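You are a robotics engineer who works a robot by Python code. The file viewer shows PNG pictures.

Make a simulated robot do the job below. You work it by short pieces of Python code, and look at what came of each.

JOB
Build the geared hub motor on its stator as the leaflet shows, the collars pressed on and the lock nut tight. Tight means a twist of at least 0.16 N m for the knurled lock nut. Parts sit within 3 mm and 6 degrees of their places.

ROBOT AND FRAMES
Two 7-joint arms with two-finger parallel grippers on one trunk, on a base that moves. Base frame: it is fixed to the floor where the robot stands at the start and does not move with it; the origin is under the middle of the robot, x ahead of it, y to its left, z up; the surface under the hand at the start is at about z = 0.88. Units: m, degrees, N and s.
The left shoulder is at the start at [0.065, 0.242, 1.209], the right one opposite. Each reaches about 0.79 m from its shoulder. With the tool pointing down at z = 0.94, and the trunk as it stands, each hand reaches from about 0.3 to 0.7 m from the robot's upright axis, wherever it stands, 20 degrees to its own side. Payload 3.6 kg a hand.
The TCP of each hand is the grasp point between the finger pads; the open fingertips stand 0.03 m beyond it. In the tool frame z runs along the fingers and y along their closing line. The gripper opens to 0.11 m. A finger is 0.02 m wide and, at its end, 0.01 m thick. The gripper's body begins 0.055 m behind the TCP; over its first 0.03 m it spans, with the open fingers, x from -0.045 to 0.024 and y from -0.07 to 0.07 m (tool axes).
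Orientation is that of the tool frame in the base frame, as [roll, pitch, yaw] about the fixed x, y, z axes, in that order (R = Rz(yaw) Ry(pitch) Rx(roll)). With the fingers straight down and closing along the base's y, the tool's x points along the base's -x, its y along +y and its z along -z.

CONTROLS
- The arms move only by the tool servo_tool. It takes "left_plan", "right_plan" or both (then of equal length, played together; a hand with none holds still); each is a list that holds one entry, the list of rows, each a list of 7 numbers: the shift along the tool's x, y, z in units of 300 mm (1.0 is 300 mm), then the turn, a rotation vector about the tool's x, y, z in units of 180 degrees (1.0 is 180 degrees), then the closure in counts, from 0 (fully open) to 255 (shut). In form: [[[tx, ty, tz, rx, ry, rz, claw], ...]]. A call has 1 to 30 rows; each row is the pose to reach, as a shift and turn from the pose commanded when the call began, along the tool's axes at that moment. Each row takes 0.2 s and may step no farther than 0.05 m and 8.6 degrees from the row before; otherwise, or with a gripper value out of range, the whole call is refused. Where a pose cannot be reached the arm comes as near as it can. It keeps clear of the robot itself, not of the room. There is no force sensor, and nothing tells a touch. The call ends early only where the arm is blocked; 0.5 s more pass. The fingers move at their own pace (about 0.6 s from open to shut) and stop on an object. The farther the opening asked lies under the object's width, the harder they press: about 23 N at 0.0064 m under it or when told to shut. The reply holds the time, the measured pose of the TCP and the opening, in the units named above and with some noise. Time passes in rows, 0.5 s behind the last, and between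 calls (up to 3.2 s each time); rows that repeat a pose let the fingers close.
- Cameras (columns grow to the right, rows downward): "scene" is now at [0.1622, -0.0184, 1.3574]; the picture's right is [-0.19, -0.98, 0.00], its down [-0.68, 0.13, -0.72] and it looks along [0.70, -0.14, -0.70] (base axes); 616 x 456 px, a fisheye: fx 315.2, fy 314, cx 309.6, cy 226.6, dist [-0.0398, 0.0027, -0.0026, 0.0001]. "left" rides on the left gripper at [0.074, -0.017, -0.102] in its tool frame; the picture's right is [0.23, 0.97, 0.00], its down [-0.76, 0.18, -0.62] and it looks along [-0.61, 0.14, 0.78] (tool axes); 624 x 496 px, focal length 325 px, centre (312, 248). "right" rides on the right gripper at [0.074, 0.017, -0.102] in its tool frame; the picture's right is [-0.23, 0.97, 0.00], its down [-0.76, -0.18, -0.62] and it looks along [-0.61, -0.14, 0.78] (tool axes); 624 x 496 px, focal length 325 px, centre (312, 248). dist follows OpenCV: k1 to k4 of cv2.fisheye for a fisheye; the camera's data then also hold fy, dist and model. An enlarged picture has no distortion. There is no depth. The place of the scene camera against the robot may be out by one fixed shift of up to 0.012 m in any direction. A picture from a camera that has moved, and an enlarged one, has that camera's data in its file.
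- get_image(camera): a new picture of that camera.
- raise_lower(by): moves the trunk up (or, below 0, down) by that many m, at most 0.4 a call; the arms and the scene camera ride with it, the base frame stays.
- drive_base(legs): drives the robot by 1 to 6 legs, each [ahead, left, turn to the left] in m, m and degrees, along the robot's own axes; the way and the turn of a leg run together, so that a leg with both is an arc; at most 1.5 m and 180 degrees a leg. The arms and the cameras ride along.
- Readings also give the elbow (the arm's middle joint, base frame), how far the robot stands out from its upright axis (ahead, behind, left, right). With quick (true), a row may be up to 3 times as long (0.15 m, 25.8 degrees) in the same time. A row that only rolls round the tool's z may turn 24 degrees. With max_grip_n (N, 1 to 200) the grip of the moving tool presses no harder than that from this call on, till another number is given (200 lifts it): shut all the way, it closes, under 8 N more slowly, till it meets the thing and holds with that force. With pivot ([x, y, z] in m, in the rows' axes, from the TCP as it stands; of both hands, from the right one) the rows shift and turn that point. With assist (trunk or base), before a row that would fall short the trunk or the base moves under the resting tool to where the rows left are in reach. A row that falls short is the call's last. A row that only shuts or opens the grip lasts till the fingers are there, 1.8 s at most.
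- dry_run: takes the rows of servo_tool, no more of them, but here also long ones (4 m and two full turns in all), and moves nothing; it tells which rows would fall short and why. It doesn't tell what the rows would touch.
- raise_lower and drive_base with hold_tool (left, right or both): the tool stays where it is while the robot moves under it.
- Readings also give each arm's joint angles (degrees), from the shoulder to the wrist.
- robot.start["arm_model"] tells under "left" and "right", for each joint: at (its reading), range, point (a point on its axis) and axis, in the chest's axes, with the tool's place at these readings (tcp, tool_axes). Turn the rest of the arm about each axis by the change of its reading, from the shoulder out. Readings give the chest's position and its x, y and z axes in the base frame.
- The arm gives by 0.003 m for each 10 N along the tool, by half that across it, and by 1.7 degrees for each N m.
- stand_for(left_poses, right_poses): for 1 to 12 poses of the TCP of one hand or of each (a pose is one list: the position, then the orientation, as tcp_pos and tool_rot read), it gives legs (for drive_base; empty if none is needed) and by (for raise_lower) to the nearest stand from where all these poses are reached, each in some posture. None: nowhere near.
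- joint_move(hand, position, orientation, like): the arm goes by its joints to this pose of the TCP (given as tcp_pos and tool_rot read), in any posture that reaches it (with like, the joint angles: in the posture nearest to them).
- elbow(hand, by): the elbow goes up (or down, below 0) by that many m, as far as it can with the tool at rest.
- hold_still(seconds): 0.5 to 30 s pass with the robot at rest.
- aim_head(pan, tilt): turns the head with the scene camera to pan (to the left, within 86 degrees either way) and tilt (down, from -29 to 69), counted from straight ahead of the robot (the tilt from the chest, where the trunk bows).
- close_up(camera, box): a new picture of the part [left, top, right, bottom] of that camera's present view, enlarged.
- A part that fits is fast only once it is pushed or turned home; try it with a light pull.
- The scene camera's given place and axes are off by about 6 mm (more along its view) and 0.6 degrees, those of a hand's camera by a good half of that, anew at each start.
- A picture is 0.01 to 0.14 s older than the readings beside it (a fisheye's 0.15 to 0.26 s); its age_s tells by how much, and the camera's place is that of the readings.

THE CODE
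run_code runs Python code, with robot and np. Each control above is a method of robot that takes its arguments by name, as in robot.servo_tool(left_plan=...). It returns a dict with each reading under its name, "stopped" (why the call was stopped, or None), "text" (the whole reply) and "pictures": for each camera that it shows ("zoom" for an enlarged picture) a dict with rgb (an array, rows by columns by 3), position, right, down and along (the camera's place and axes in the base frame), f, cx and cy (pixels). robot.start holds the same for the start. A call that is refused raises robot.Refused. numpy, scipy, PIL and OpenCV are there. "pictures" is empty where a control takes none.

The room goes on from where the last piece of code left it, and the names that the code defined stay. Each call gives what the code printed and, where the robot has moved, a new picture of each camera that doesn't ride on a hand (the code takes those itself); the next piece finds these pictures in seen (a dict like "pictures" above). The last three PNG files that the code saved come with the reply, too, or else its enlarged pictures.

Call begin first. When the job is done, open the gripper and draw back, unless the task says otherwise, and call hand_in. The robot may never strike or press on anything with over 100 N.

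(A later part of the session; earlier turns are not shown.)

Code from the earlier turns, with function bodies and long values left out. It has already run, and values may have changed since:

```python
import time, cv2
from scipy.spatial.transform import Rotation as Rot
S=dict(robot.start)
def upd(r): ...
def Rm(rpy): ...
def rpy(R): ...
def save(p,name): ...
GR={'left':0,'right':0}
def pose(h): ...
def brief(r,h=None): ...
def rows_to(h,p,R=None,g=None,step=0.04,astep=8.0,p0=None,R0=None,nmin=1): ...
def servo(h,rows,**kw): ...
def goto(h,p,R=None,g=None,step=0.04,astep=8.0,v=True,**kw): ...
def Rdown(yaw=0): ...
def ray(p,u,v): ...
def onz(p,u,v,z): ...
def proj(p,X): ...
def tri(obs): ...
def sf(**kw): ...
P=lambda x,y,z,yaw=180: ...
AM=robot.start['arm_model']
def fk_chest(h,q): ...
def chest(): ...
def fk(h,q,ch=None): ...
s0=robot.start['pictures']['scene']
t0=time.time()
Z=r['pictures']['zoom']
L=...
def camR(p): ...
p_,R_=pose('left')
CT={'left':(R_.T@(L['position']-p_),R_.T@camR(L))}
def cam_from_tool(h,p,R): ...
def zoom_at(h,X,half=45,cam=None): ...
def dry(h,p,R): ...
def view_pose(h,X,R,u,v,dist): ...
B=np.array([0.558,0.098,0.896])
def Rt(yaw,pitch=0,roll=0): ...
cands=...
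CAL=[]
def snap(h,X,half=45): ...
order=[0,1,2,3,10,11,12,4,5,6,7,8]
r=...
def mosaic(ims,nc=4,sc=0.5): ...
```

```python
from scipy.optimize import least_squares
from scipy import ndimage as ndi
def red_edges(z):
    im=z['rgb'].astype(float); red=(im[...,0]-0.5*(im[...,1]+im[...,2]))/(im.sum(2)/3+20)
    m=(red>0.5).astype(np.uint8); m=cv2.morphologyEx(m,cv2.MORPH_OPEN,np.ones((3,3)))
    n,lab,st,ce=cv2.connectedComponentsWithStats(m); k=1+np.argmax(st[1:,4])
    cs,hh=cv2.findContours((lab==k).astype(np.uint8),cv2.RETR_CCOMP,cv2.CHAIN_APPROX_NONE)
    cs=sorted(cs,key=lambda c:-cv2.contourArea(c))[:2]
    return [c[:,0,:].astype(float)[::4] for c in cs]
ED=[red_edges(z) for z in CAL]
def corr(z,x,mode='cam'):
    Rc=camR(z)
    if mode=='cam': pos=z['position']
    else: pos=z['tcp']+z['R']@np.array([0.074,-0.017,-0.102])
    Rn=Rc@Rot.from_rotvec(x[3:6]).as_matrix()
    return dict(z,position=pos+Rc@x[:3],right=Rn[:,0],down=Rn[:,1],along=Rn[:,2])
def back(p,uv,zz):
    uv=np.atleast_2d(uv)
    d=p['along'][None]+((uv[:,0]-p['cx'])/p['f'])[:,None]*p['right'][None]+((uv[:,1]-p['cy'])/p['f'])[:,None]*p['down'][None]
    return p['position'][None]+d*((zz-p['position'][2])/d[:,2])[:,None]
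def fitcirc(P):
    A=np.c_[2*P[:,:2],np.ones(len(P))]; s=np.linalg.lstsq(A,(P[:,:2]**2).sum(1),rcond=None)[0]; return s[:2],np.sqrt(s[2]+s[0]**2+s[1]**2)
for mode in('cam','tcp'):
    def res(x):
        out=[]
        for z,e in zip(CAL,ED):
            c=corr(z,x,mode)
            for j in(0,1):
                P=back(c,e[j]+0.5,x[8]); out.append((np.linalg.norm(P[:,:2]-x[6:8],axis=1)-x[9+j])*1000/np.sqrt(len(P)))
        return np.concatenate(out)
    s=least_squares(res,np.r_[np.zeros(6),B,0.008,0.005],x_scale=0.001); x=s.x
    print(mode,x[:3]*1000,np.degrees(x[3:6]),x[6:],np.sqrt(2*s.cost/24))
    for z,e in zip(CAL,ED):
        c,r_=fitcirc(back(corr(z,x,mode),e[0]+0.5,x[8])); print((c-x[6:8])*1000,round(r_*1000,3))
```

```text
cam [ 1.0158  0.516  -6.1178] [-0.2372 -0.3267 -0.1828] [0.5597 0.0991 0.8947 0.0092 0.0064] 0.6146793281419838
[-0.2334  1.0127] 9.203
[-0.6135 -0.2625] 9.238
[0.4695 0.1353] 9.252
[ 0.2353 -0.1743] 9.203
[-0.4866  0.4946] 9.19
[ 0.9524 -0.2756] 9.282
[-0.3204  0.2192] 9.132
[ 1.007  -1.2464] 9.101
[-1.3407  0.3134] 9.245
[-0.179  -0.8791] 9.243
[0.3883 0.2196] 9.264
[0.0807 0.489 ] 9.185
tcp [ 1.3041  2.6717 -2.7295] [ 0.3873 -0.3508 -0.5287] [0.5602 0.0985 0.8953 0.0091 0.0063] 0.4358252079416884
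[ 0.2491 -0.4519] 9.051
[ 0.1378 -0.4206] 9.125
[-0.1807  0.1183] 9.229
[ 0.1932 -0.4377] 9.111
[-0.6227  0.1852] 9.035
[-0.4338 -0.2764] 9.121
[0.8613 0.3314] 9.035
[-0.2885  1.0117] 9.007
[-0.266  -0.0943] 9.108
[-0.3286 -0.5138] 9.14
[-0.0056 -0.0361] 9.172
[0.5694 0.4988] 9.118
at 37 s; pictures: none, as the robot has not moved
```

```python
for z in CAL[:12]:
    print(np.degrees(Rot.from_matrix(CT['left'][1].T@z['R'].T@camR(z)).as_rotvec()), (fk('left',z['q'])[0]-z['tcp'])*1000)
CMD={h:pose(h) for h in('left','right')}
LOG=[]
def flags(r): return [l for l in r['text'].split('\n') if not any(l.startswith(k) for k in('time_s','left_','right_','trunk travel','robot x','stands out','chest','head pan','left joints allow','right joints allow'))]
def send(h,poses,gs=None,v=False,**kw):
    """poses: list of (p,R) in the tracked frame"""
    p0,R0=CMD[h]; rows=[]
    for i,(p,R) in enumerate(poses):
        g=GR[h] if gs is None else (gs if np.isscalar(gs) else gs[i])
        rows.append(list(R0.T@(np.array(p)-p0)/0.3)+list(Rot.from_matrix(R0.T@R).as_rotvec()/np.pi)+[g])
    r=servo(h,rows,**kw); f=flags(r)
    CMD[h]=(np.array(poses[-1][0],float),poses[-1][1])
    if f or r['stopped']: print('FLAG',r['stopped'],f)
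    r['flags']=f
    pm,Rmm=pose(h); LOG.append((h,CMD[h],(pm,Rmm),S[h+'_joint angles'],bool(f)))
    if v: print(f"t={r['time_s']} cmd {CMD[h][0]} err mm {(pm-CMD[h][0])*1000} rot {np.degrees(Rot.from_matrix(Rmm@CMD[h][1].T).as_rotvec()).round(2)} gap {S[h+'_finger_gap']} q {S[h+'_joint angles']}")
    return r
def line(p0,R0,p,R,step=0.04,astep=8.0,nmin=1):
    d=np.array(p)-p0; rv=Rot.from_matrix(R0.T@R).as_rotvec()
    n=int(max(nmin,np.ceil(np.linalg.norm(d)/step-1e-9),np.ceil(np.degrees(np.linalg.norm(rv))/astep-1e-9)))
    return [(p0+d*i/n,R0@Rot.from_rotvec(rv*i/n).as_matrix()) for i in range(1,n+1)]
class Short(Exception): pass
def mv(h,p=None,R=None,g=None,step=0.04,astep=8.0,hold=0,v=True,strict=True,**kw):
    p0,R0=CMD[h]; p=p0 if p is None else np.array(p,float); R=R0 if R is None else R
    ps=line(p0,R0,p,R,step,astep)+[(p,R)]*hold
    while ps:
        # keep each call's turn under 170 deg
        k=min(30,len(ps)); 
        if np.degrees(Rot.from_matrix(R0.T@R).magnitude())>170: k=min(k,18)
        r=send(h,ps[:k],g,v=v and k==len(ps),**kw); ps=ps[k:]
        if r['flags'] or r['stopped']:
            if strict: raise Short(str(r['flags']))
            break
    return r
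def snap(h,X,half=45):
    z=zoom_at(h,X,half,cam=cam_from_tool(h,*CMD[h])); p,R=pose(h); z['tcp']=p; z['R']=R; z['q']=S[h+'_joint angles']; z['cmd']=CMD[h]; return z
CT['left']=(np.array([0.074,-0.017,-0.102]),CT['left'][1])
B=np.array([0.560,0.0987,0.895])
cands2=[(-135,0,0,312,180,0.2),(-90,0,0,312,60,0.19),(-45,0,0,200,80,0.22),(0,0,0,312,220,0.21),(0,0,0,312,60,0.18),(0,0,0,120,60,0.26),(0,0,0,500,90,0.26),(0,0,0,312,150,0.33),(0,-20,0,312,150,0.25),(0,0,20,312,180,0.22),(0,0,-20,312,180,0.22),(0,10,0,312,200,0.21),(45,0,0,312,200,0.21),(90,0,0,312,150,0.19),(90,0,0,312,150,0.28),(45,0,0,400,60,0.22)]
CAL2=[]
for c in cands2:
    R=Rt(*c[:3]); p=view_pose('left',B,R,*c[3:])
    assert p[2]>0.965,(c,p)
    mv('left',p,R,hold=2); CAL2.append(snap('left',B,42))
```

```text
[0.0213 0.0047 0.0126] [-1.4691 -0.9174 -1.4703]
[-0.0629  0.0624  0.1228] [-0.1797 -0.3696 -0.3125]
[-0.078  -0.0159  0.0884] [-0.0661 -1.279  -1.234 ]
[-0.2441  0.0908  0.1966] [ 0.238  -0.8345 -0.3471]
[0.0119 0.1881 0.2532] [-1.2103 -1.3416  0.2469]
[-0.0774  0.1436  0.1515] [-0.5747 -0.5208  0.2533]
[-0.0343  0.0904  0.0725] [-1.1655 -0.8483 -0.708 ]
[-0.0423  0.1516  0.2872] [-0.388  -2.0348 -2.3069]
[0.0737 0.2379 0.1315] [-0.1384 -0.696  -1.6436]
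[-0.0399 -0.0619  0.2015] [-0.5756 -0.9301 -1.7045]
[-0.0972  0.0572  0.106 ] [-0.8241 -1.7229 -1.424 ]
[0.04   0.0287 0.0465] [-1.971  -1.3977  0.5761]
t=37.9 cmd [0.5675 0.1103 0.9717] err mm [-1.1972  0.6983  0.3634] rot [-0.21  0.07 -0.2 ] gap 0.1097 q [96.6, 22.0, -69.8, 83.2, 132.9, -136.0, -25.1]
t=39.5 cmd [0.5712 0.0519 0.981 ] err mm [ 0.8737 -0.8262  1.3495] rot [0.3 0.1 0.1] gap 0.1097 q [104.7, 13.5, -80.5, 74.9, 132.9, -124.9, 15.4]
t=41.2 cmd [0.6242 0.1351 0.9992] err mm [-0.7548  0.9021  0.3044] rot [ 0.07  0.35 -0.2 ] gap 0.1097 q [110.8, 19.1, -87.9, 63.5, 136.1, -120.8, 41.2]
t=43.2 cmd [0.5208 0.0898 0.968 ] err mm [-1.5466 -1.0866 -0.3994] rot [0.3 0.3 0.1] gap 0.1097 q [116.5, 24.7, -99.2, 94.7, 134.7, -103.8, 101.2]
t=44.6 cmd [0.6082 0.1102 0.9711] err mm [-1.7068  0.2698  0.1416] rot [ 0.3  0.3 -0. ] gap 0.1097 q [113.0, 18.5, -97.3, 69.4, 135.6, -109.3, 85.4]
t=46.0 cmd [0.5739 0.224  1.0216] err mm [-0.1609 -0.274   2.3955] rot [ 0.3  0.2 -0. ] gap 0.1097 q [120.3, 37.7, -97.8, 84.0, 142.1, -116.1, 84.6]
t=48.2 cmd [ 0.6124 -0.0119  1.0185] err mm [-0.6105 -0.8804  2.7069] rot [ 0.3  0.3 -0. ] gap 0.1097 q [116.8, -5.5, -97.0, 42.8, 144.5, -116.5, 87.1]
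t=49.9 cmd [0.515  0.0888 1.0996] err mm [-1.9041  0.0636  1.6759] rot [ 0.3  0.2 -0. ] gap 0.1097 q [131.8, 22.1, -97.4, 86.3, 156.1, -117.8, 103.4]
t=51.1 cmd [0.5003 0.0953 1.0119] err mm [-1.6633  0.1512 -0.0104] rot [-0.09 -0.    0.27] gap 0.1097 q [123.9, 30.9, -98.1, 114.6, 118.2, -99.6, 114.7]
t=52.5 cmd [0.5377 0.1265 0.9856] err mm [-0.2446 -0.1612  0.9221] rot [-0.2  0.2  0.2] gap 0.1097 q [109.4, 39.4, -88.8, 96.4, 134.5, -93.0, 84.6]
t=54.1 cmd [0.5377 0.0617 0.9822] err mm [-0.3446 -0.2439 -0.1313] rot [0.2 0.3 0.3] gap 0.1097 q [123.7, 5.3, -110.3, 77.4, 147.1, -119.0, 106.6]
t=55.3 cmd [0.5457 0.0923 0.9785] err mm [-2.8699 -1.2744  0.3216] rot [-0.  -0.3 -0.1] gap 0.1097 q [115.9, 19.6, -99.7, 78.1, 148.6, -113.5, 94.5]
t=57.0 cmd [0.5443 0.0739 0.9747] err mm [-0.5145  1.3726  0.8783] rot [0.28 0.   0.4 ] gap 0.1097 q [123.8, 18.4, -109.7, 86.3, 139.7, -95.2, 136.5]
t=59.1 cmd [0.5585 0.1042 0.9695] err mm [-1.6669  0.3128  0.1589] rot [0.1 0.1 0.2] gap 0.1097 q [129.3, 19.2, -120.2, 85.5, 143.1, -87.0, 171.0]
t=60.3 cmd [0.5658 0.0717 1.0532] err mm [-1.3933  0.7662 -0.2659] rot [0.1 0.1 0.2] gap 0.1097 q [135.4, 12.3, -117.3, 74.5, 156.5, -99.1, 172.4]
t=62.0 cmd [0.6259 0.1102 1.005 ] err mm [-0.9742  0.4508 -0.3345] rot [-0.   -0.14 -0.  ] gap 0.1097 q [120.1, 14.1, -106.1, 60.5, 144.4, -107.1, 122.9]
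at 62 s; pictures: scene, 123_zoom.png, 125_zoom.png, 127_zoom.png
```

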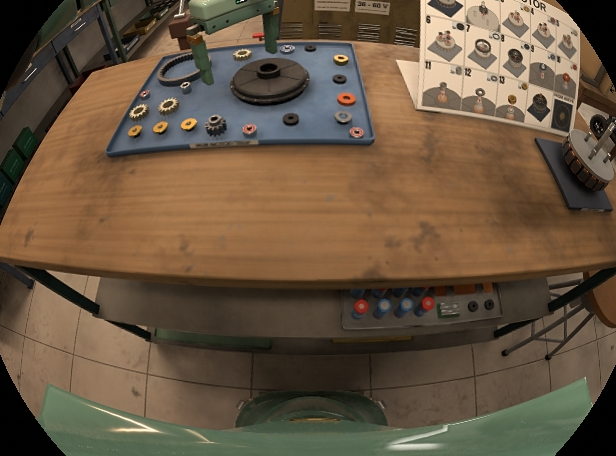

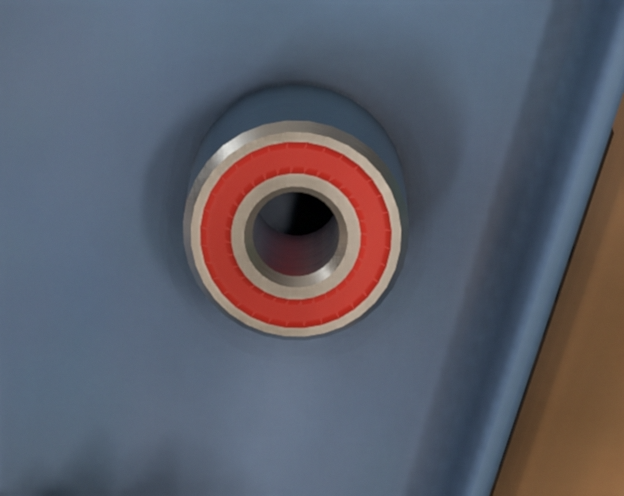

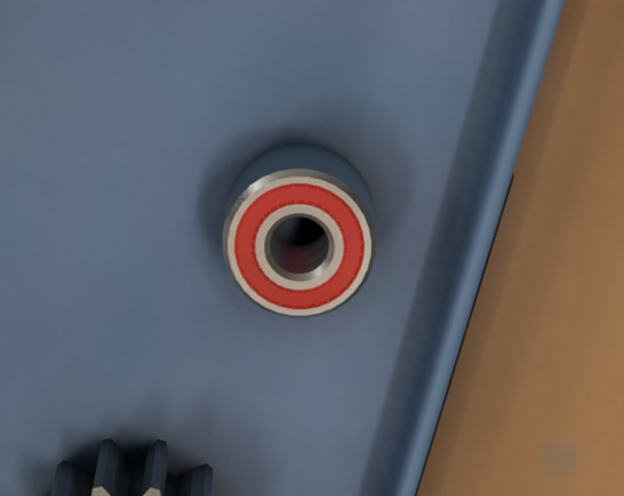

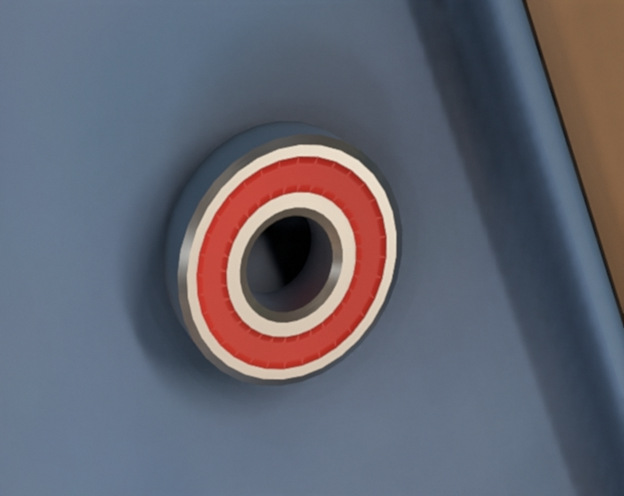

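```python
ED2=[red_edges(z) for z in CAL2]
rgt=np.array([0.2277,0.9737,0]); alo=np.array([-0.6065,0.1407,0.7825]); 
def mkR(rgt,alo):
    alo=alo/np.linalg.norm(alo); rgt=rgt-alo*(rgt@alo); rgt/=np.linalg.norm(rgt); return np.stack([rgt,np.cross(alo,rgt),alo],1)
Rc0=mkR(rgt,alo); tc0=np.array([0.074,-0.017,-0.102])
def toolsrc(z,mode):
    if mode=='cmd': return z['cmd']
    if mode=='cmdR': return z['cmd'][0],camR(z)@Rc0.T
    if mode=='tcp': return z['tcp'],z['R']
    if mode=='cam': R=camR(z)@Rc0.T; return z['position']-R@tc0,R
    if mode=='avg': R=camR(z)@Rc0.T; return 0.5*(z['tcp']+z['position']-R@tc0),R
    if mode=='fk': return fk('left',z['q'],CH)[:2]
CH=chest()
def mkcam(z,p,R,x):
    Rn=R@Rc0@Rot.from_rotvec(x[3:6]).as_matrix()
    return dict(z,position=p+R@(tc0+x[:3]),right=Rn[:,0],down=Rn[:,1],along=Rn[:,2])
FIT={}
for mode in('cmd','cmdR','tcp','cam','avg','fk'):
    TS=[toolsrc(z,mode) for z in CAL2]
    def res(x):
        out=[]
        for z,e,ts in zip(CAL2,ED2,TS):
            c=mkcam(z,*ts,x)
            for j in(0,1):
                P=back(c,e[j]+0.5,x[8]); out.append((np.linalg.norm(P[:,:2]-x[6:8],axis=1)-x[9+j])*1000/np.sqrt(len(P)))
        return np.concatenate(out)
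    s=least_squares(res,np.r_[np.zeros(6),B,0.009,0.006],x_scale=0.001); x=s.x; FIT[mode]=x
    print(mode,x[:3]*1000,np.degrees(x[3:6]),x[6:],np.sqrt(2*s.cost/32))
    if mode in('cmd','fk'):
      for z,e,ts in zip(CAL2,ED2,TS):
        c,r_=fitcirc(back(mkcam(z,*ts,x),e[0]+0.5,x[8])); print('   ',(c-x[6:8])*1000,round(r_*1000,3))
```

```text
cmd [ 1.4552 -0.6166 -5.1246] [ 0.105   0.0953 -0.171 ] [0.5611 0.0987 0.8948 0.0092 0.0064] 0.4617589994080196
    [-0.1093 -0.0526] 9.16
    [-0.3251 -0.121 ] 9.227
    [-0.0337 -0.1251] 9.214
    [1.0209 1.0009] 9.18
    [ 0.4326 -0.6807] 9.268
    [-0.6403  0.2139] 9.237
    [ 0.3059 -0.4845] 9.15
    [-0.2616  0.0111] 9.117
    [-0.0652 -0.3828] 9.106
    [-0.0584  0.4634] 9.21
    [0.3624 0.2274] 9.107
    [-0.5594  0.5698] 9.134
    [-0.0491 -0.8697] 9.087
    [ 0.3781 -0.3935] 9.233
    [0.1787 0.4172] 9.165
    [-0.6014  0.1437] 9.254
cmdR [ 1.691   0.3009 -5.2486] [ 0.1066 -0.1467 -0.32  ] [0.5609 0.0988 0.8952 0.0092 0.0064] 0.45130620592010584
tcp [ 2.3592 -0.1127 -5.0855] [-0.0835 -0.0166 -0.445 ] [0.5598 0.0989 0.8954 0.0092 0.0064] 0.7008147219731223
cam [ 3.9301  0.4538 -6.7235] [-0.394  -0.2577 -0.4573] [0.5599 0.0991 0.8963 0.0092 0.0064] 0.6125013641158549
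avg [ 3.0864 -0.0135 -5.887 ] [-0.2084 -0.1076 -0.4222] [0.5599 0.0989 0.8958 0.0092 0.0064] 0.39727001381407073
fk [ 2.5732  0.2111 -5.082 ] [-0.1552 -0.1706 -0.4081] [0.5604 0.0986 0.897  0.0092 0.0064] 0.4234591065888156
    [-0.6904 -0.8232] 9.291
    [-0.1596  0.1924] 9.255
    [ 0.1439 -0.0101] 9.285
    [-0.4314  0.5843] 9.118
    [-0.2719  0.0099] 9.231
    [-0.2689  0.2308] 9.248
    [-0.1031  0.32  ] 9.13
    [ 0.0763 -0.5921] 9.129
    [0.1173 0.8318] 9.117
    [ 0.2696 -0.1803] 9.23
    [ 0.141  -0.4856] 9.123
    [-0.1641  0.9032] 9.11
    [-0.2064 -0.2641] 9.046
    [ 0.868 -0.115] 9.171
    [ 0.1078 -0.3421] 9.106
    [ 0.5272 -0.1877] 9.131
at 62 s; pictures: none, as the robot has not moved
```

```python
mv('left',[0.50,0.05,1.03],Rdown(0))
FING=[]
for g in (0,120,190,255):
    mv('left',g=g,hold=3,v=False)
    a=robot.get_image(camera='left')['pictures']['left']; a['gap']=S['left_finger_gap']; FING.append(a); print(g,S['left_finger_gap'])
    if g==190:
        z1=robot.close_up(camera='left',box=[230,130,380,250])['pictures']['zoom']; z1['gap']=a['gap']
    if g==255:
        z2=robot.close_up(camera='left',box=[230,130,380,250])['pictures']['zoom']; z2['gap']=a['gap']
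save(mosaic(FING,2,1),'a.png'); save(z1,'b.png'); save(z2,'c.png')
```

```text
t=63.8 cmd [0.5  0.05 1.03] err mm [-1.5  2.   0.6] rot [ 0.1 -0.2 -0.1] gap 0.1097 q [123.7, 19.2, -96.7, 92.8, 144.3, -108.8, 107.3]
0 0.1097
120 0.0582
190 0.0284
255 0.0
at 68 s; pictures: scene, a.png, b.png, c.png
```

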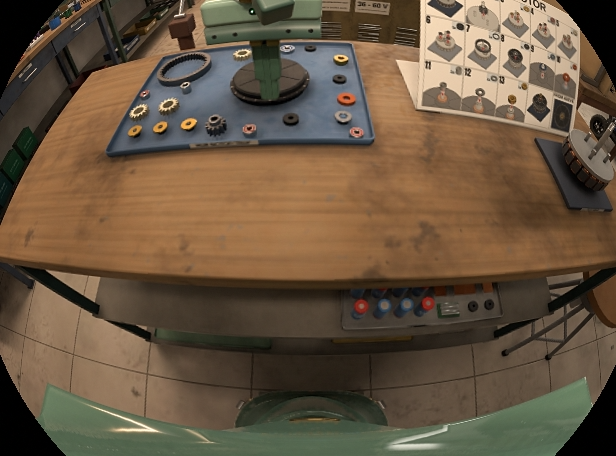

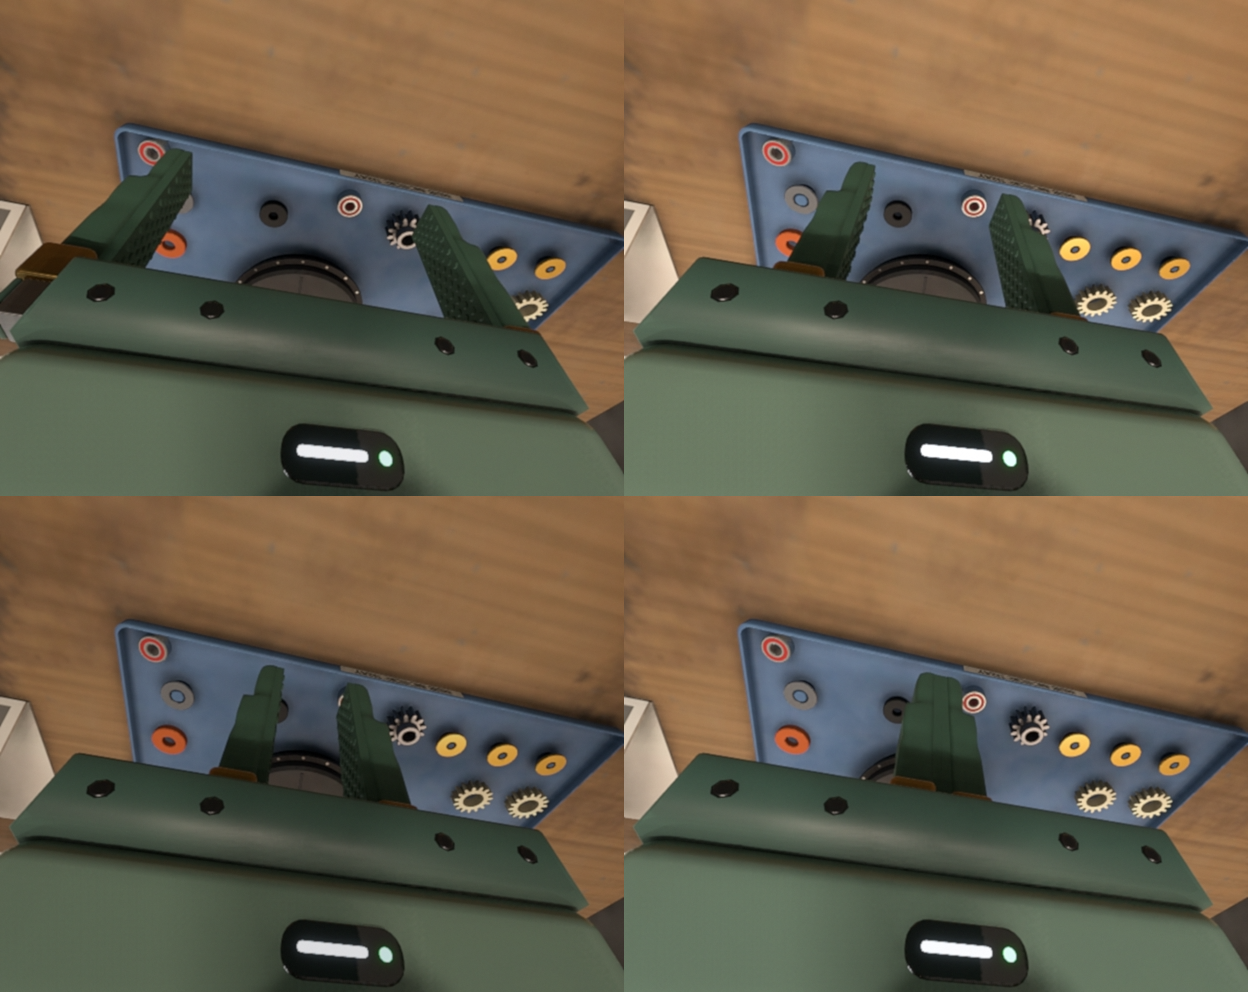

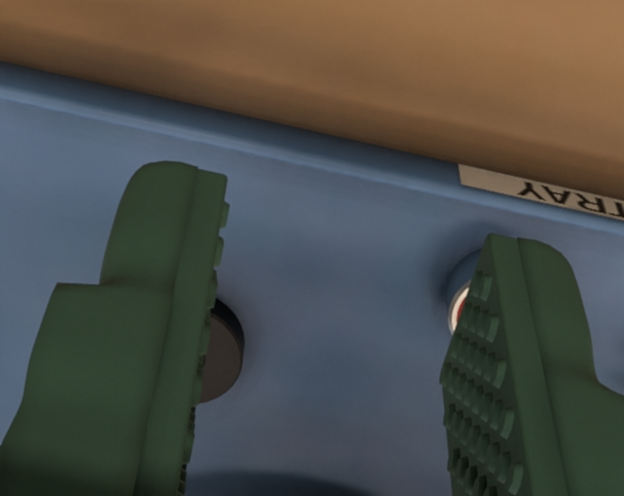

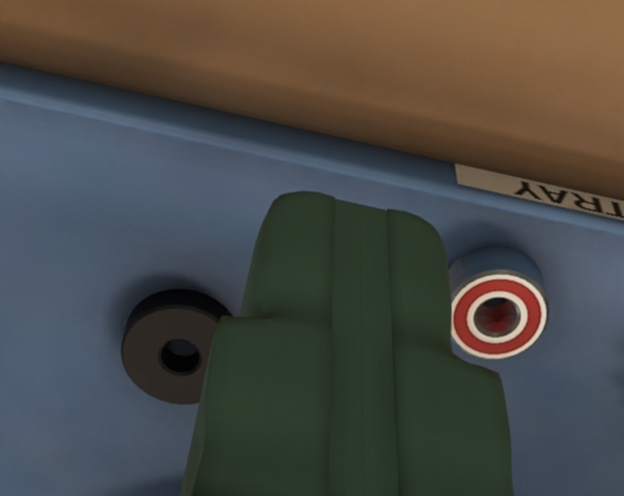

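```python
mv('left',g=0,hold=3,v=False)
z3=robot.close_up(camera='left',box=[130,135,235,218])['pictures']['zoom']
z4=robot.close_up(camera='left',box=[380,185,485,268])['pictures']['zoom']
mv('left',g=190,hold=3,v=False)
z5=robot.close_up(camera='left',box=[265,150,370,233])['pictures']['zoom']; print(S['left_finger_gap'])
save(z3,'a.png');save(z4,'b.png');save(z5,'c.png')
```

```text
0.0281
at 72 s; pictures: scene, a.png, b.png, c.png
```

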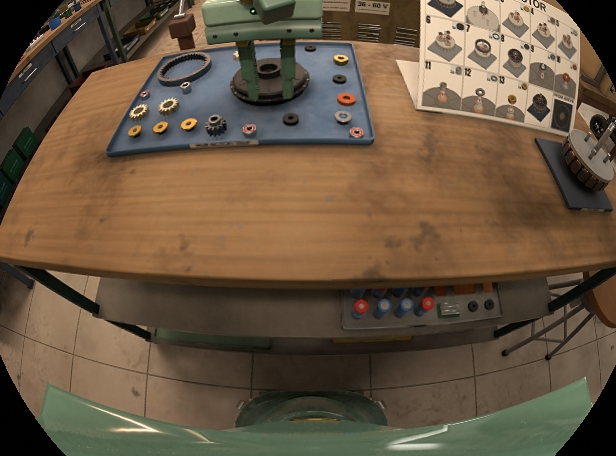

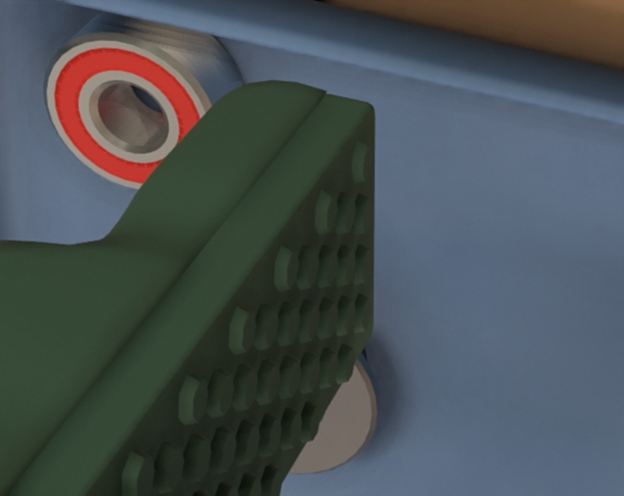

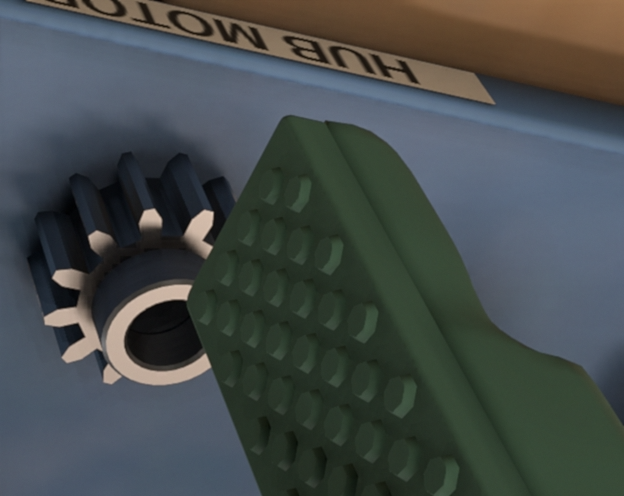

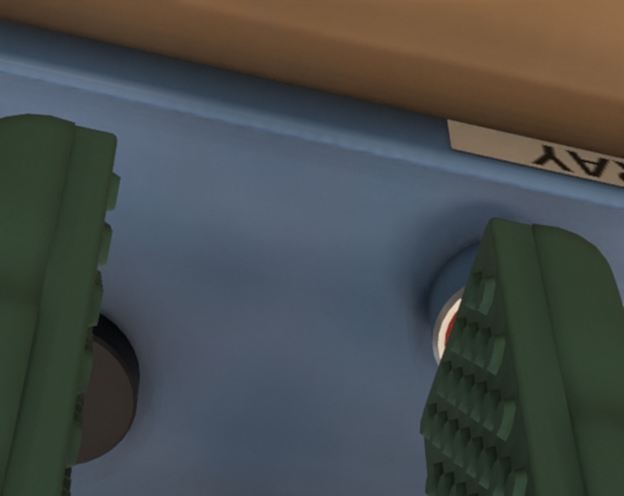

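```python
# joint fit: each view has own pose, priors from all sources
def jointfit():
    views=[(z,e,True) for z,e in zip(CAL2,ED2)]+[(z,e,False) for z,e in zip(CAL,ED)]
    def pose_of(z,hascmd,x):
        pa,Ra=toolsrc(z,'avg'); pf,Rf=toolsrc(z,'fk')
        R=Rot.from_matrix(np.stack([Ra,z['R'],Rf])).mean().as_matrix()
        if hascmd: return (pa*1.0+ (pf+x[11:14])*1.0+(z['cmd'][0]+x[14:17])*0.8)/2.8,R
        return (pa+pf+x[11:14])/2,R
    b1=np.mean([toolsrc(z,'avg')[0]-toolsrc(z,'fk')[0] for z,_,_ in views],0); b2=np.mean([toolsrc(z,'avg')[0]-z['cmd'][0] for z in CAL2],0)
    print('bias',b1*1000,b2*1000)
    TS=[pose_of(z,hc,np.r_[np.zeros(11),b1,b2]) for z,e,hc in views]
    def res(x):
        out=[]
        for (z,e,hc),ts in zip(views,TS):
            c=mkcam(z,*ts,x)
            for j in(0,1):
                P=back(c,e[j]+0.5,x[8]); cc,rr=fitcirc(P)
                out+= list((cc-x[6:8])*1000/0.3/1.4)+[(rr-x[9+j])*1000/0.05]
        return np.array(out)
    s=least_squares(res,np.r_[np.zeros(6),B,0.009,0.006],x_scale=0.001); x=s.x
    cov=np.linalg.inv(s.jac.T@s.jac)
    print(x[:3]*1000,np.degrees(x[3:6]),x[6:],np.sqrt(np.mean(s.fun.reshape(-1,3)**2,0))*[0.42,0.42,0.05]); print(np.sqrt(np.diag(cov))*1000)
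    return x
XH=jointfit()
I3=np.eye(3)
def tc(z): return mkcam(z,np.zeros(3),I3,XH)
def shifted(z,dy): c=tc(z); c['position']=c['position']-np.array([0,dy,0]); return c
print('near',tri([(shifted(z3,-0.1097/2),375,103),(shifted(z4,0.1097/2),285,114),(shifted(z5,-0.0281/2),117,135),(shifted(z5,0.0281/2),491,217)]))
print('nearL',tri([(shifted(z3,-0.1097/2),375,103),(shifted(z5,-0.0281/2),117,135)]))
print('nearR',tri([(shifted(z4,0.1097/2),285,114),(shifted(z5,0.0281/2),491,217)]))
print('far',tri([(shifted(z3,-0.1097/2),374,336),(shifted(z4,0.1097/2),186,302),(shifted(z5,0.0281/2),420,425)]))
```

```text
bias [-0.1819  0.0485 -1.9097] [-1.0311  0.185   0.0408]
[ 2.4162  0.3822 -5.5113] [-0.0944 -0.2092 -0.4104] [0.56   0.0988 0.8958 0.0092 0.0064] [0.2406 0.2409 0.0513]
[0.3452 0.3107 0.3873 1.4366 1.2263 0.9322 0.075  0.0754 0.3307 0.0134 0.0115]
near (array([ 0.0109, -0.0001,  0.0269]), [0.00017079562824816387, 0.00019014559224041599, 0.0006116611712855975, 0.000636062212200217])
nearL (array([ 0.0096, -0.0007,  0.0296]), [4.261313630967737e-05, 4.2613136309673015e-05])
nearR (array([0.0095, 0.0012, 0.0298]), [6.620473735793454e-06, 6.620473735789482e-06])
far (array([-0.0087,  0.0002,  0.0272]), [0.00014664650873801648, 0.0003258109278431187, 0.00045835524897649505])
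at 72 s; pictures: none, as the robot has not moved
```

```python
CT['left']=(tc0+XH[:3],Rc0@Rot.from_rotvec(XH[3:6]).as_matrix())
mv('left',[0.47,0.10,1.10],g=0)
upd(robot.aim_head(pan=-86,tilt=45)); a=robot.get_image(camera='scene')['pictures']['scene']
upd(robot.aim_head(pan=86,tilt=45)); b=robot.get_image(camera='scene')['pictures']['scene']
save(mosaic([a,b],2,1),'a.png')
upd(robot.aim_head(pan=0,tilt=45))
```

```text
t=72.8 cmd [0.47 0.1  1.1 ] err mm [-0.9 -0.4 -0.2] rot [-0.1  0.1  0. ] gap 0.1095 q [134.2, 27.9, -96.8, 98.9, 156.7, -115.0, 108.5]
at 80 s; pictures: scene, a.png
```

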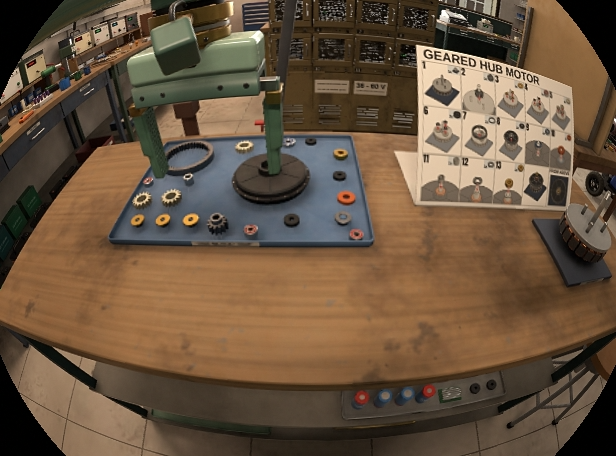

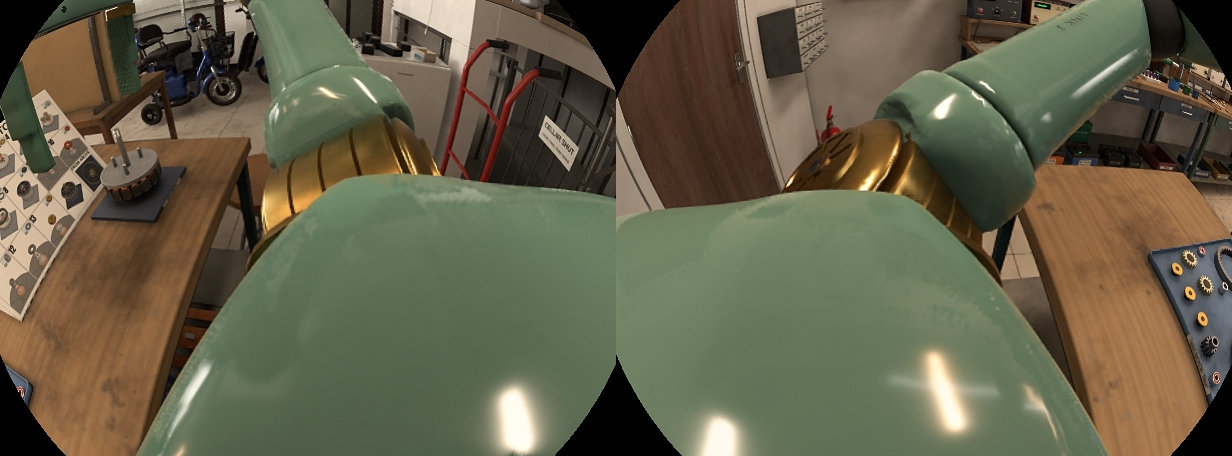

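```python
def calcam(h,z):
    p,Rcmd=CMD[h]; pm,Rmm=pose(h)
    R=Rot.from_matrix(np.stack([Rmm,camR(z)@(Rc0 if h=='left' else Rc0R).T,Rcmd])).mean().as_matrix()
    c=cam_from_tool(h,p,R); c.update(rgb=z['rgb'],f=z['f'],cx=z['cx']-0.5,cy=z['cy']-0.5,cmd=CMD[h],Rtool=R,tcp=pm,gap=S[h+'_finger_gap'],h=h,rawpos=z['position']); return c
def shot(h='left',box=None):
    z=robot.get_image(camera=h)['pictures'][h] if box is None else robot.close_up(camera=h,box=[float(b) for b in box])['pictures']['zoom']
    return calcam(h,z)
def shotat(X,half=42,h='left'):
    return calcam(h,zoom_at(h,X,half,cam=cam_from_tool(h,*CMD[h])))
def rectify(c,cen,z,hx,hy=None,res=0.0002):
    """top-down: up = +x, left = +y"""
    hy=hy or hx; nx=int(round(2*hx/res)); ny=int(round(2*hy/res))
    X=cen[0]+hx-(np.arange(nx)+0.5)*res; Y=cen[1]+hy-(np.arange(ny)+0.5)*res
    XX,YY=np.meshgrid(X,Y,indexing='ij'); uv=proj(c,np.stack([XX.ravel(),YY.ravel(),np.full(XX.size,z)],1)).reshape(nx,ny,2).astype(np.float32)
    return cv2.remap(c['rgb'],uv[...,0],uv[...,1],cv2.INTER_CUBIC)
SV=[]
for p,R in [([0.60,0.02,1.12],Rt(0,-15)),([0.60,0.27,1.12],Rt(0,-15))]:
    mv('left',p,R,hold=2); SV.append(shot(box=[150,20,470,275]))
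ims=[rectify(c,(0.72,0.14),0.894,0.2,0.26,0.0008) for c in SV]
save(np.hstack(ims),'a.png'); save(mosaic(SV,2,1),'b.png')
```

```text
t=81.6 cmd [0.6  0.02 1.12] err mm [-1.8  0.   1. ] rot [0.19 0.1  0.05] gap 0.1095 q [128.5, 6.4, -93.8, 64.5, 137.7, -113.0, 95.0]
t=83.6 cmd [0.6  0.27 1.12] err mm [-0.7 -0.2  1.2] rot [0.19 0.1  0.05] gap 0.1095 q [127.7, 42.2, -91.3, 81.7, 136.5, -118.8, 80.0]
at 84 s; pictures: scene, a.png, b.png
```

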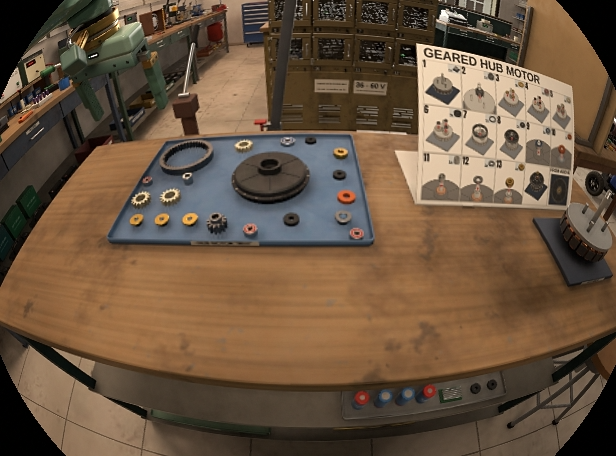

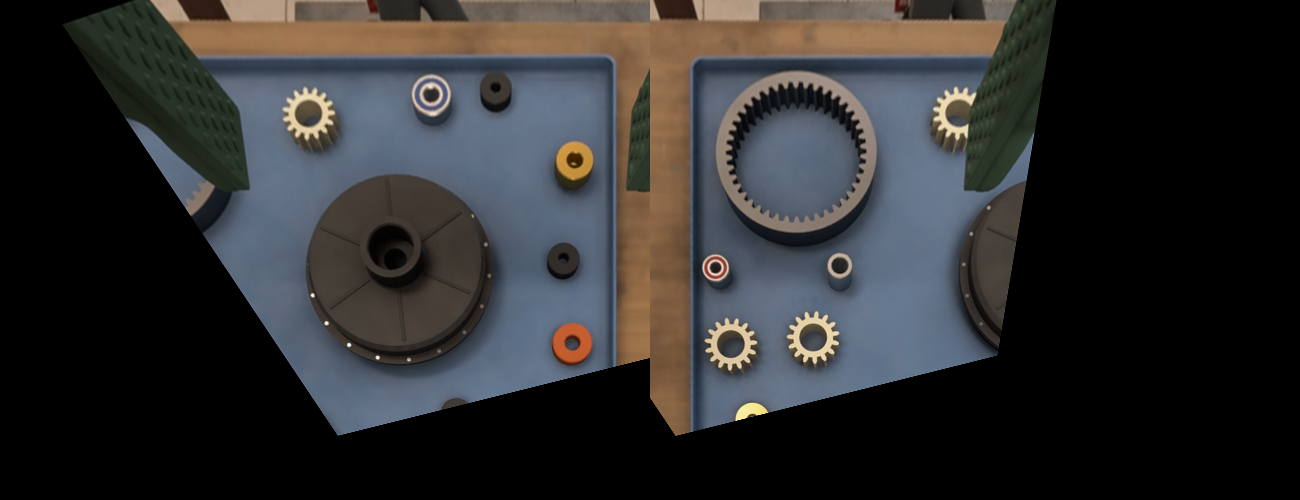

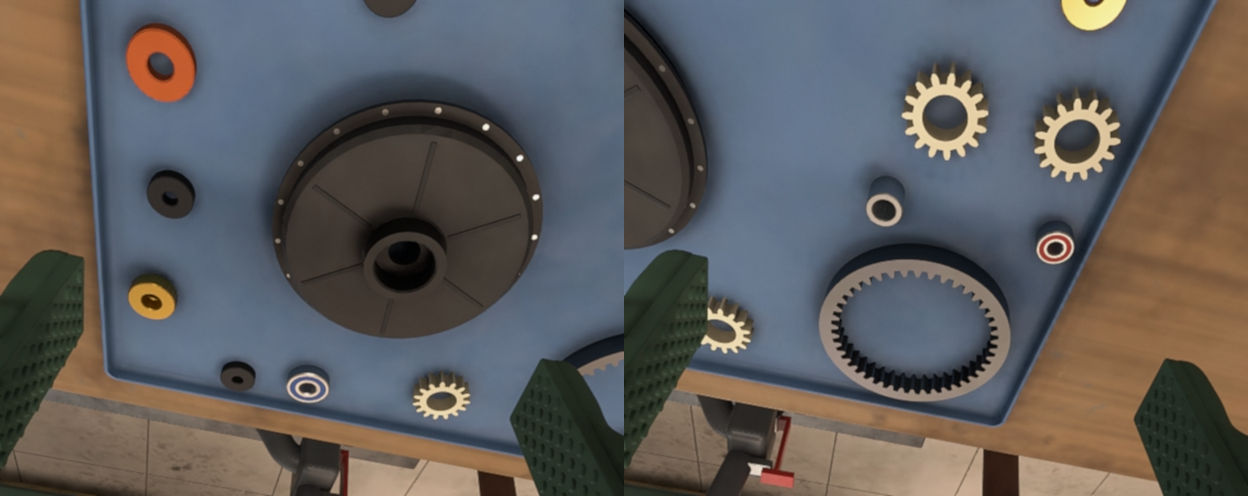

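```python
mv('left',[0.47,0.15,1.10],Rdown(0))
upd(robot.aim_head(pan=0,tilt=60))
z=robot.close_up(camera='scene', box=[150,300,470,456])['pictures']['zoom']
for zz in(0.1,0.2,0.3):
    print(zz,[onz(z,u,v,zz)[:2].round(3).tolist() for u,v in[(310,395),(225,408),(182,440),(163,515),(457,515),(440,440),(310,320)]])
print(onz(z,310,290,0.5),onz(z,310,212,0.88),z['position'])
save(z,'a.png')
```

```text
t=85.1 cmd [0.47 0.15 1.1 ] err mm [-1.1 -1.   0. ] rot [ 0.3 -0.2  0.2] gap 0.1095 q [136.9, 35.4, -99.3, 102.4, 157.9, -116.6, 105.1]
0.1 [[-0.029, -0.007], [-0.049, 0.17], [-0.098, 0.253], [-0.203, 0.273], [-0.204, -0.285], [-0.099, -0.27], [0.102, -0.008]]
0.2 [[-0.009, -0.006], [-0.028, 0.155], [-0.073, 0.23], [-0.168, 0.249], [-0.169, -0.26], [-0.073, -0.246], [0.11, -0.007]]
0.3 [[0.01, -0.006], [-0.007, 0.14], [-0.047, 0.208], [-0.134, 0.225], [-0.134, -0.235], [-0.048, -0.222], [0.118, -0.006]]
[ 0.171  -0.0051  0.5   ] [ 0.2336 -0.0028  0.88  ] [ 0.1907 -0.0002  1.2292]
at 86 s; pictures: scene, a.png
```

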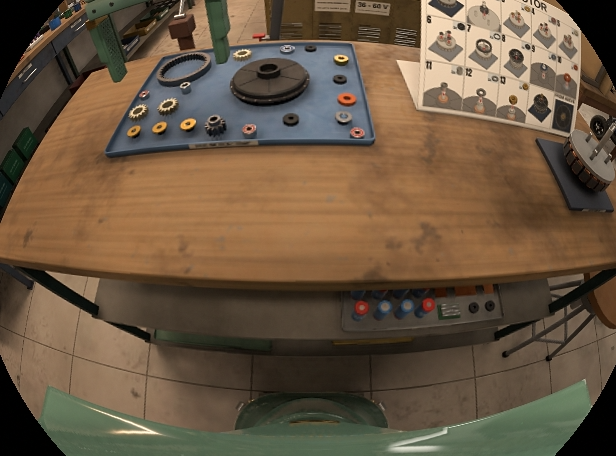

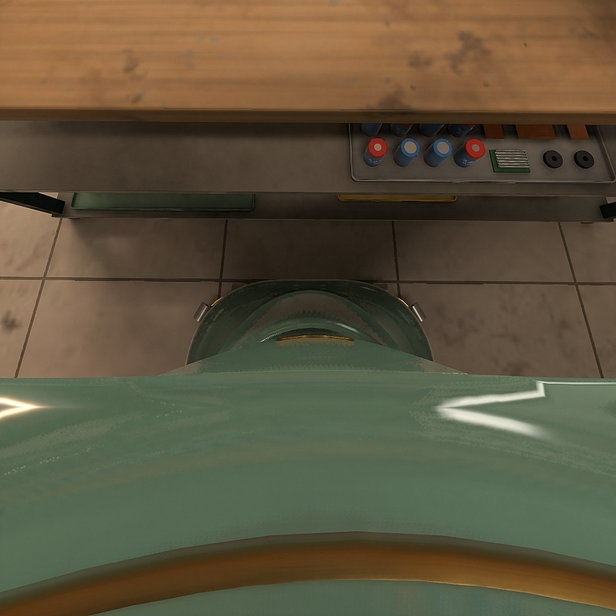

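```python
for zz in(0.1,0.2,0.3):
    print(zz,[onz(z,u,v,zz)[:2].round(3).tolist() for u,v in[(310,279),(230,290),(198,313),(186,362),(434,362),(423,313),(310,220)]])
print(onz(z,310,192,0.5),onz(z,310,112,0.88),z['position'])
def ik(h,p,R,ch,q0,n=1):
    lo,hi=np.array(AM[h]['range']).T
    def f(q):
        pp,RR,pts,_=fk(h,q,ch); return np.r_[(pp-p)*1000,np.degrees(Rot.from_matrix(RR@R.T).as_rotvec())*3,(q-q0)*0.002]
    s=least_squares(f,np.clip(q0,lo+1,hi-1),bounds=(lo,hi),max_nfev=60); return s.x,np.linalg.norm(s.fun[:6])
def chest_at(bx,by,hd):
    Rz=Rot.from_euler('z',hd,degrees=True).as_matrix(); return Rz@(CH[0]+[0.002,0,0])+[bx,by,0],Rz@CH[1]
PARTS=dict(planetA=(0.826,0.152),bluebrg=(0.845,0.055),collarA=(0.850,0.003),nut=(0.793,-0.059),collarB=(0.714,-0.050),seal=(0.646,-0.058),cover=(0.704,0.081),ring=(0.799,0.283),brgC=(0.706,0.347),sleeve=(0.709,0.248),planetB=(0.650,0.270),planetC=(0.646,0.335),washer=(0.589,-0.050),brgA=(0.551,-0.068),collarC=(0.585,0.034),brgB=(0.561,0.0987),sun=(0.581,0.157),wA=(0.583,0.207),wB=(0.583,0.264),wC=(0.582,0.32))
for b in [(0,-0.09,-60),(0.02,-0.09,-60),(0.04,-0.15,-45),(0.0,-0.0,-75)]:
    ch=chest_at(*b); sh=fk('left',S['left_joint angles'],ch)[2][1]
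    print(b,sh,{k:round(float(np.linalg.norm(np.r_[v,1.105]-sh)),3) for k,v in list(PARTS.items())+[('st',(0.51,-0.555))] if np.linalg.norm(np.r_[v,1.105]-sh)>0.5})
print(np.linalg.norm(np.diff(fk('left',[90,0,0,2,0,0,0])[2][[1,5]],axis=0)))
```

```text
0.1 [[0.182, -0.008], [0.16, 0.179], [0.116, 0.248], [0.027, 0.263], [0.026, -0.277], [0.115, -0.266], [0.311, -0.009]]
0.2 [[0.183, -0.007], [0.163, 0.164], [0.122, 0.226], [0.041, 0.24], [0.041, -0.253], [0.122, -0.242], [0.3, -0.008]]
0.3 [[0.184, -0.007], [0.166, 0.148], [0.129, 0.204], [0.056, 0.216], [0.055, -0.228], [0.129, -0.219], [0.289, -0.007]]
[ 0.3115 -0.0058  0.5   ] [ 0.3159 -0.0032  0.88  ] [ 0.1907 -0.0002  1.2292]
(0, -0.09, -60) [ 0.2604 -0.0577  1.1082] {'planetA': 0.603, 'bluebrg': 0.595, 'collarA': 0.593, 'nut': 0.533, 'ring': 0.637, 'brgC': 0.602, 'sleeve': 0.543, 'planetB': 0.509, 'planetC': 0.55, 'st': 0.556}
(0.02, -0.09, -60) [ 0.2804 -0.0577  1.1082] {'planetA': 0.584, 'bluebrg': 0.576, 'collarA': 0.573, 'nut': 0.513, 'ring': 0.62, 'brgC': 0.587, 'sleeve': 0.526, 'planetC': 0.537, 'st': 0.548}
(0.04, -0.15, -45) [ 0.2832 -0.0514  1.1082] {'planetA': 0.58, 'bluebrg': 0.572, 'collarA': 0.569, 'nut': 0.51, 'ring': 0.615, 'brgC': 0.581, 'sleeve': 0.521, 'planetC': 0.53, 'st': 0.552}
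(0.0, -0.0, -75) [ 0.2599 -0.0362  1.1082] {'planetA': 0.597, 'bluebrg': 0.592, 'collarA': 0.591, 'nut': 0.534, 'ring': 0.627, 'brgC': 0.588, 'sleeve': 0.531, 'planetC': 0.536, 'st': 0.576}
0.6009329276269801
at 86 s; pictures: none, as the robot has not moved
```

```python
print('shaft top',tri([(s0,524,188),(a,116,130)]))
def base(): return np.array(S['robot x, y, heading'],float)
def T2(b): return Rot.from_euler('z',b[2],degrees=True).as_matrix(),np.array([b[0],b[1],0])
def drive_to(x,y,hd,v=True):
    b0=base(); R0,t0=T2(b0); d=R0.T@(np.array([x,y,0])-t0); dh=hd-b0[2]
    legs=[]
    if abs(dh)>1.5: 
        legs.append([0,0,float(dh)]); R1,_=T2([0,0,hd]); d=R1.T@(np.array([x,y,0])-t0)
    if np.linalg.norm(d)>0.003: legs.append([float(d[0]),float(d[1]),0.])
    if not legs: return
    r=upd(robot.drive_base(legs=legs)); b1=base(); R1,t1=T2(b1)
    for h in CMD:
        p,R=CMD[h]; CMD[h]=(R1@R0.T@(p-t0)+t1,R1@R0.T@R)
    if v: print('base',b1,flags(r),r['stopped'],'err',(pose('left')[0]-CMD['left'][0])*1000,np.degrees(Rot.from_matrix(pose('left')[1]@CMD['left'][1].T).as_rotvec()).round(2))
    return r
mv('left',[0.44,0.2,1.15],Rdown(0))
t0=time.time()
drive_to(0,0,-45); drive_to(0,-0.30,-45); print(time.time()-t0)
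r=upd(robot.aim_head(pan=5,tilt=35)); print(r['text'])
```

```text
shaft top (array([ 0.4902, -0.5123,  1.0571]), [0.0038228886667977394, 0.0038228886667982273])
FLAG None ['left hand out of reach, approached as far as the arm can: row 2 (row 2: joint 5 at its end (1 is at the shoulder); short by 0.028 m and 0.0 degrees)']
t=87.2 cmd [0.44 0.2  1.15] err mm [ 10.3 -16.4 -18.5] rot [ 0.  -0.1  0.3] gap 0.1095 q [144.5, 40.4, -103.3, 104.3, 163.9, -119.0, 102.6]
Traceback (most recent call last):
  File "code23", line 17, in <module>
    mv('left',[0.44,0.2,1.15],Rdown(0))
    ~~^^^^^^^^^^^^^^^^^^^^^^^^^^^^^^^^^
  File "code14", line 34, in mv
    if strict: raise Short(str(r['flags']))
               ^^^^^^^^^^^^^^^^^^^^^^^^^^^^
Short: ['left hand out of reach, approached as far as the arm can: row 2 (row 2: joint 5 at its end (1 is at the shoulder); short by 0.028 m and 0.0 degrees)']
at 87 s; pictures: scene
```

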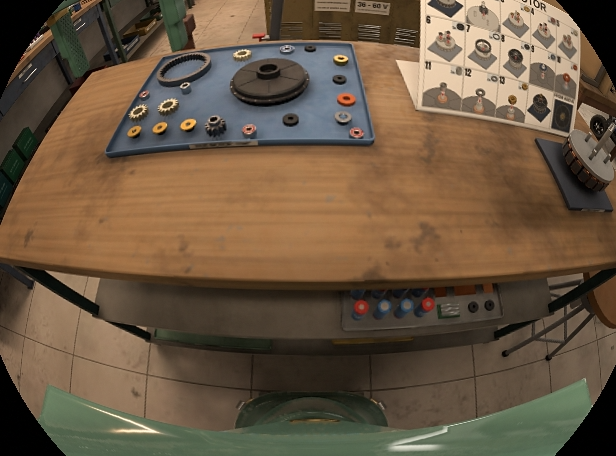

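```python
Rc0R=mkR(np.array([-0.2277,0.9737,0]),np.array([-0.6065,-0.1407,0.7825])); tc0R=np.array([0.074,0.017,-0.102])
CT['right']=(tc0R,Rc0R)
def resync(h):
    z=robot.close_up(camera=h,box=[250,100,350,180])['pictures']['zoom']
    p,R=pose(h); Rc,t=(Rc0,tc0) if h=='left' else (Rc0R,tc0R)
    R2=camR(z)@Rc.T; R=Rot.from_matrix(np.stack([R,R2])).mean().as_matrix()
    CMD[h]=(0.5*(p+z['position']-R@t),R)
def trunk(by):
    r=upd(robot.raise_lower(by=by)); print('trunk',S['chest position'],S['trunk travel left (down, up)'],flags(r),r['stopped'])
    for h in CMD: resync(h)
trunk(0.1)
print(CMD)
mv('left',[0.44,0.2,1.17],Rdown(0))
t0=time.time()
drive_to(0,0,-45); drive_to(0,-0.30,-45); print(time.time()-t0)
r=upd(robot.aim_head(pan=5,tilt=35)); print(r['text'])
save(robot.get_image(camera='left')['pictures']['left'],'a.png')
```

```text
trunk [0.0465, -0.0002, 1.2119] [-0.325, 0.438] [] None
{'left': (array([0.4516, 0.1817, 1.2307]), array([[-1.    , -0.0053,  0.0045],
       [-0.0053,  1.    ,  0.0029],
       [-0.0046,  0.0029, -1.    ]])), 'right': (array([ 0.3028, -0.2713,  1.2965]), array([[-1.    ,  0.0054,  0.0033],
       [ 0.0054,  1.    ,  0.0011],
       [-0.0032,  0.0011, -1.    ]]))}
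t=89.8 cmd [0.44 0.2  1.17] err mm [-0.2 -0.5  0.6] rot [0.1 0.1 0.1] gap 0.1095 q [136.8, 42.0, -112.7, 106.4, 152.5, -106.3, 91.8]
base [ -0.0018   0.0016 -45.2   ] [] None err [0.3181 0.7785 2.6   ] [-0.21  0.36 -0.4 ]
base [  0.0021  -0.3046 -45.3   ] [] None err [-2.8785  3.3682  2.    ] [-0.21  0.36 -0.4 ]
5.638498544692993
time_s: 97.0
left_tcp_pos: [0.4517, -0.4751, 1.172]
left_tool_rot: [-179.6, -0.1, 134.3]
left_finger_gap: 0.1095
left_joint angles: [136.6, 42.3, -112.4, 106.3, 152.6, -106.3, 91.1]
left_elbow: [0.4916, -0.1883, 1.3577]
right_tcp_pos: [0.0184, -0.7084, 1.2975]
right_tool_rot: [179.9, 0.2, 134.2]
right_finger_gap: 0.11
right_joint angles: [165.3, 58.0, -112.4, 116.7, -94.6, 136.9, -172.3]
right_elbow: [-0.245, -0.7489, 1.3787]
trunk travel left (down, up): [-0.325, 0.438]
robot x, y, heading: [0.0021, -0.3043, -45.3]
stands out: [0.495, 0.31, 0.505, 0.564]
chest position: [0.0323, -0.3353, 1.2118]
chest axes: [[0.6959, -0.707, -0.1262], [0.7127, 0.7015, 0.0], [0.0885, -0.09, 0.992]]
head pan, tilt: [4.9, 35.1]
at 97 s; pictures: scene, a.png
```

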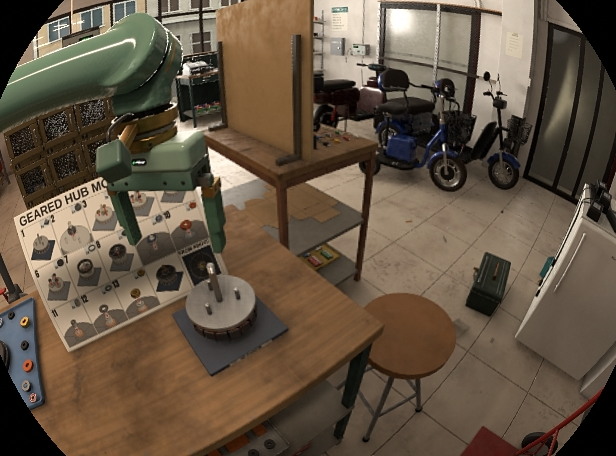

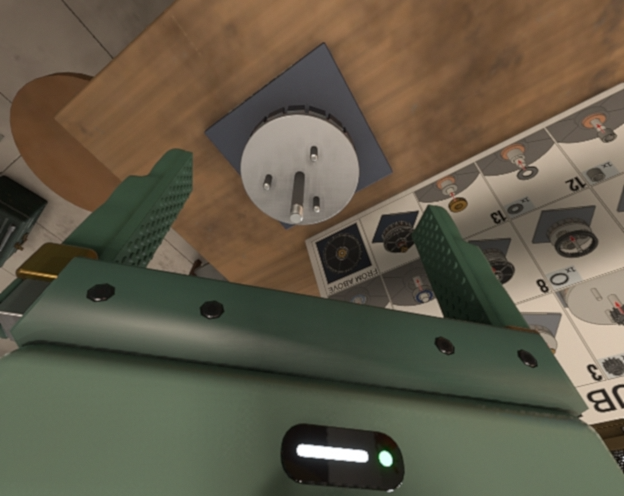

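```python
upd(robot.hold_still(seconds=2)); print(base(),S['chest position'],(pose('left')[0]-CMD['left'][0])*1000)
resync('left'); resync('right')
c0=shot(box=[220,100,380,228]); sc=robot.close_up(camera='scene',box=[168,255,288,375])['pictures']['zoom']
save(c0,'a.png'); save(sc,'b.png')
```

```text
[  0.0021  -0.3043 -45.3   ] [0.0323, -0.3353, 1.2118] [-2.6785  3.7682  2.    ]
at 99 s; pictures: scene, a.png, b.png
```

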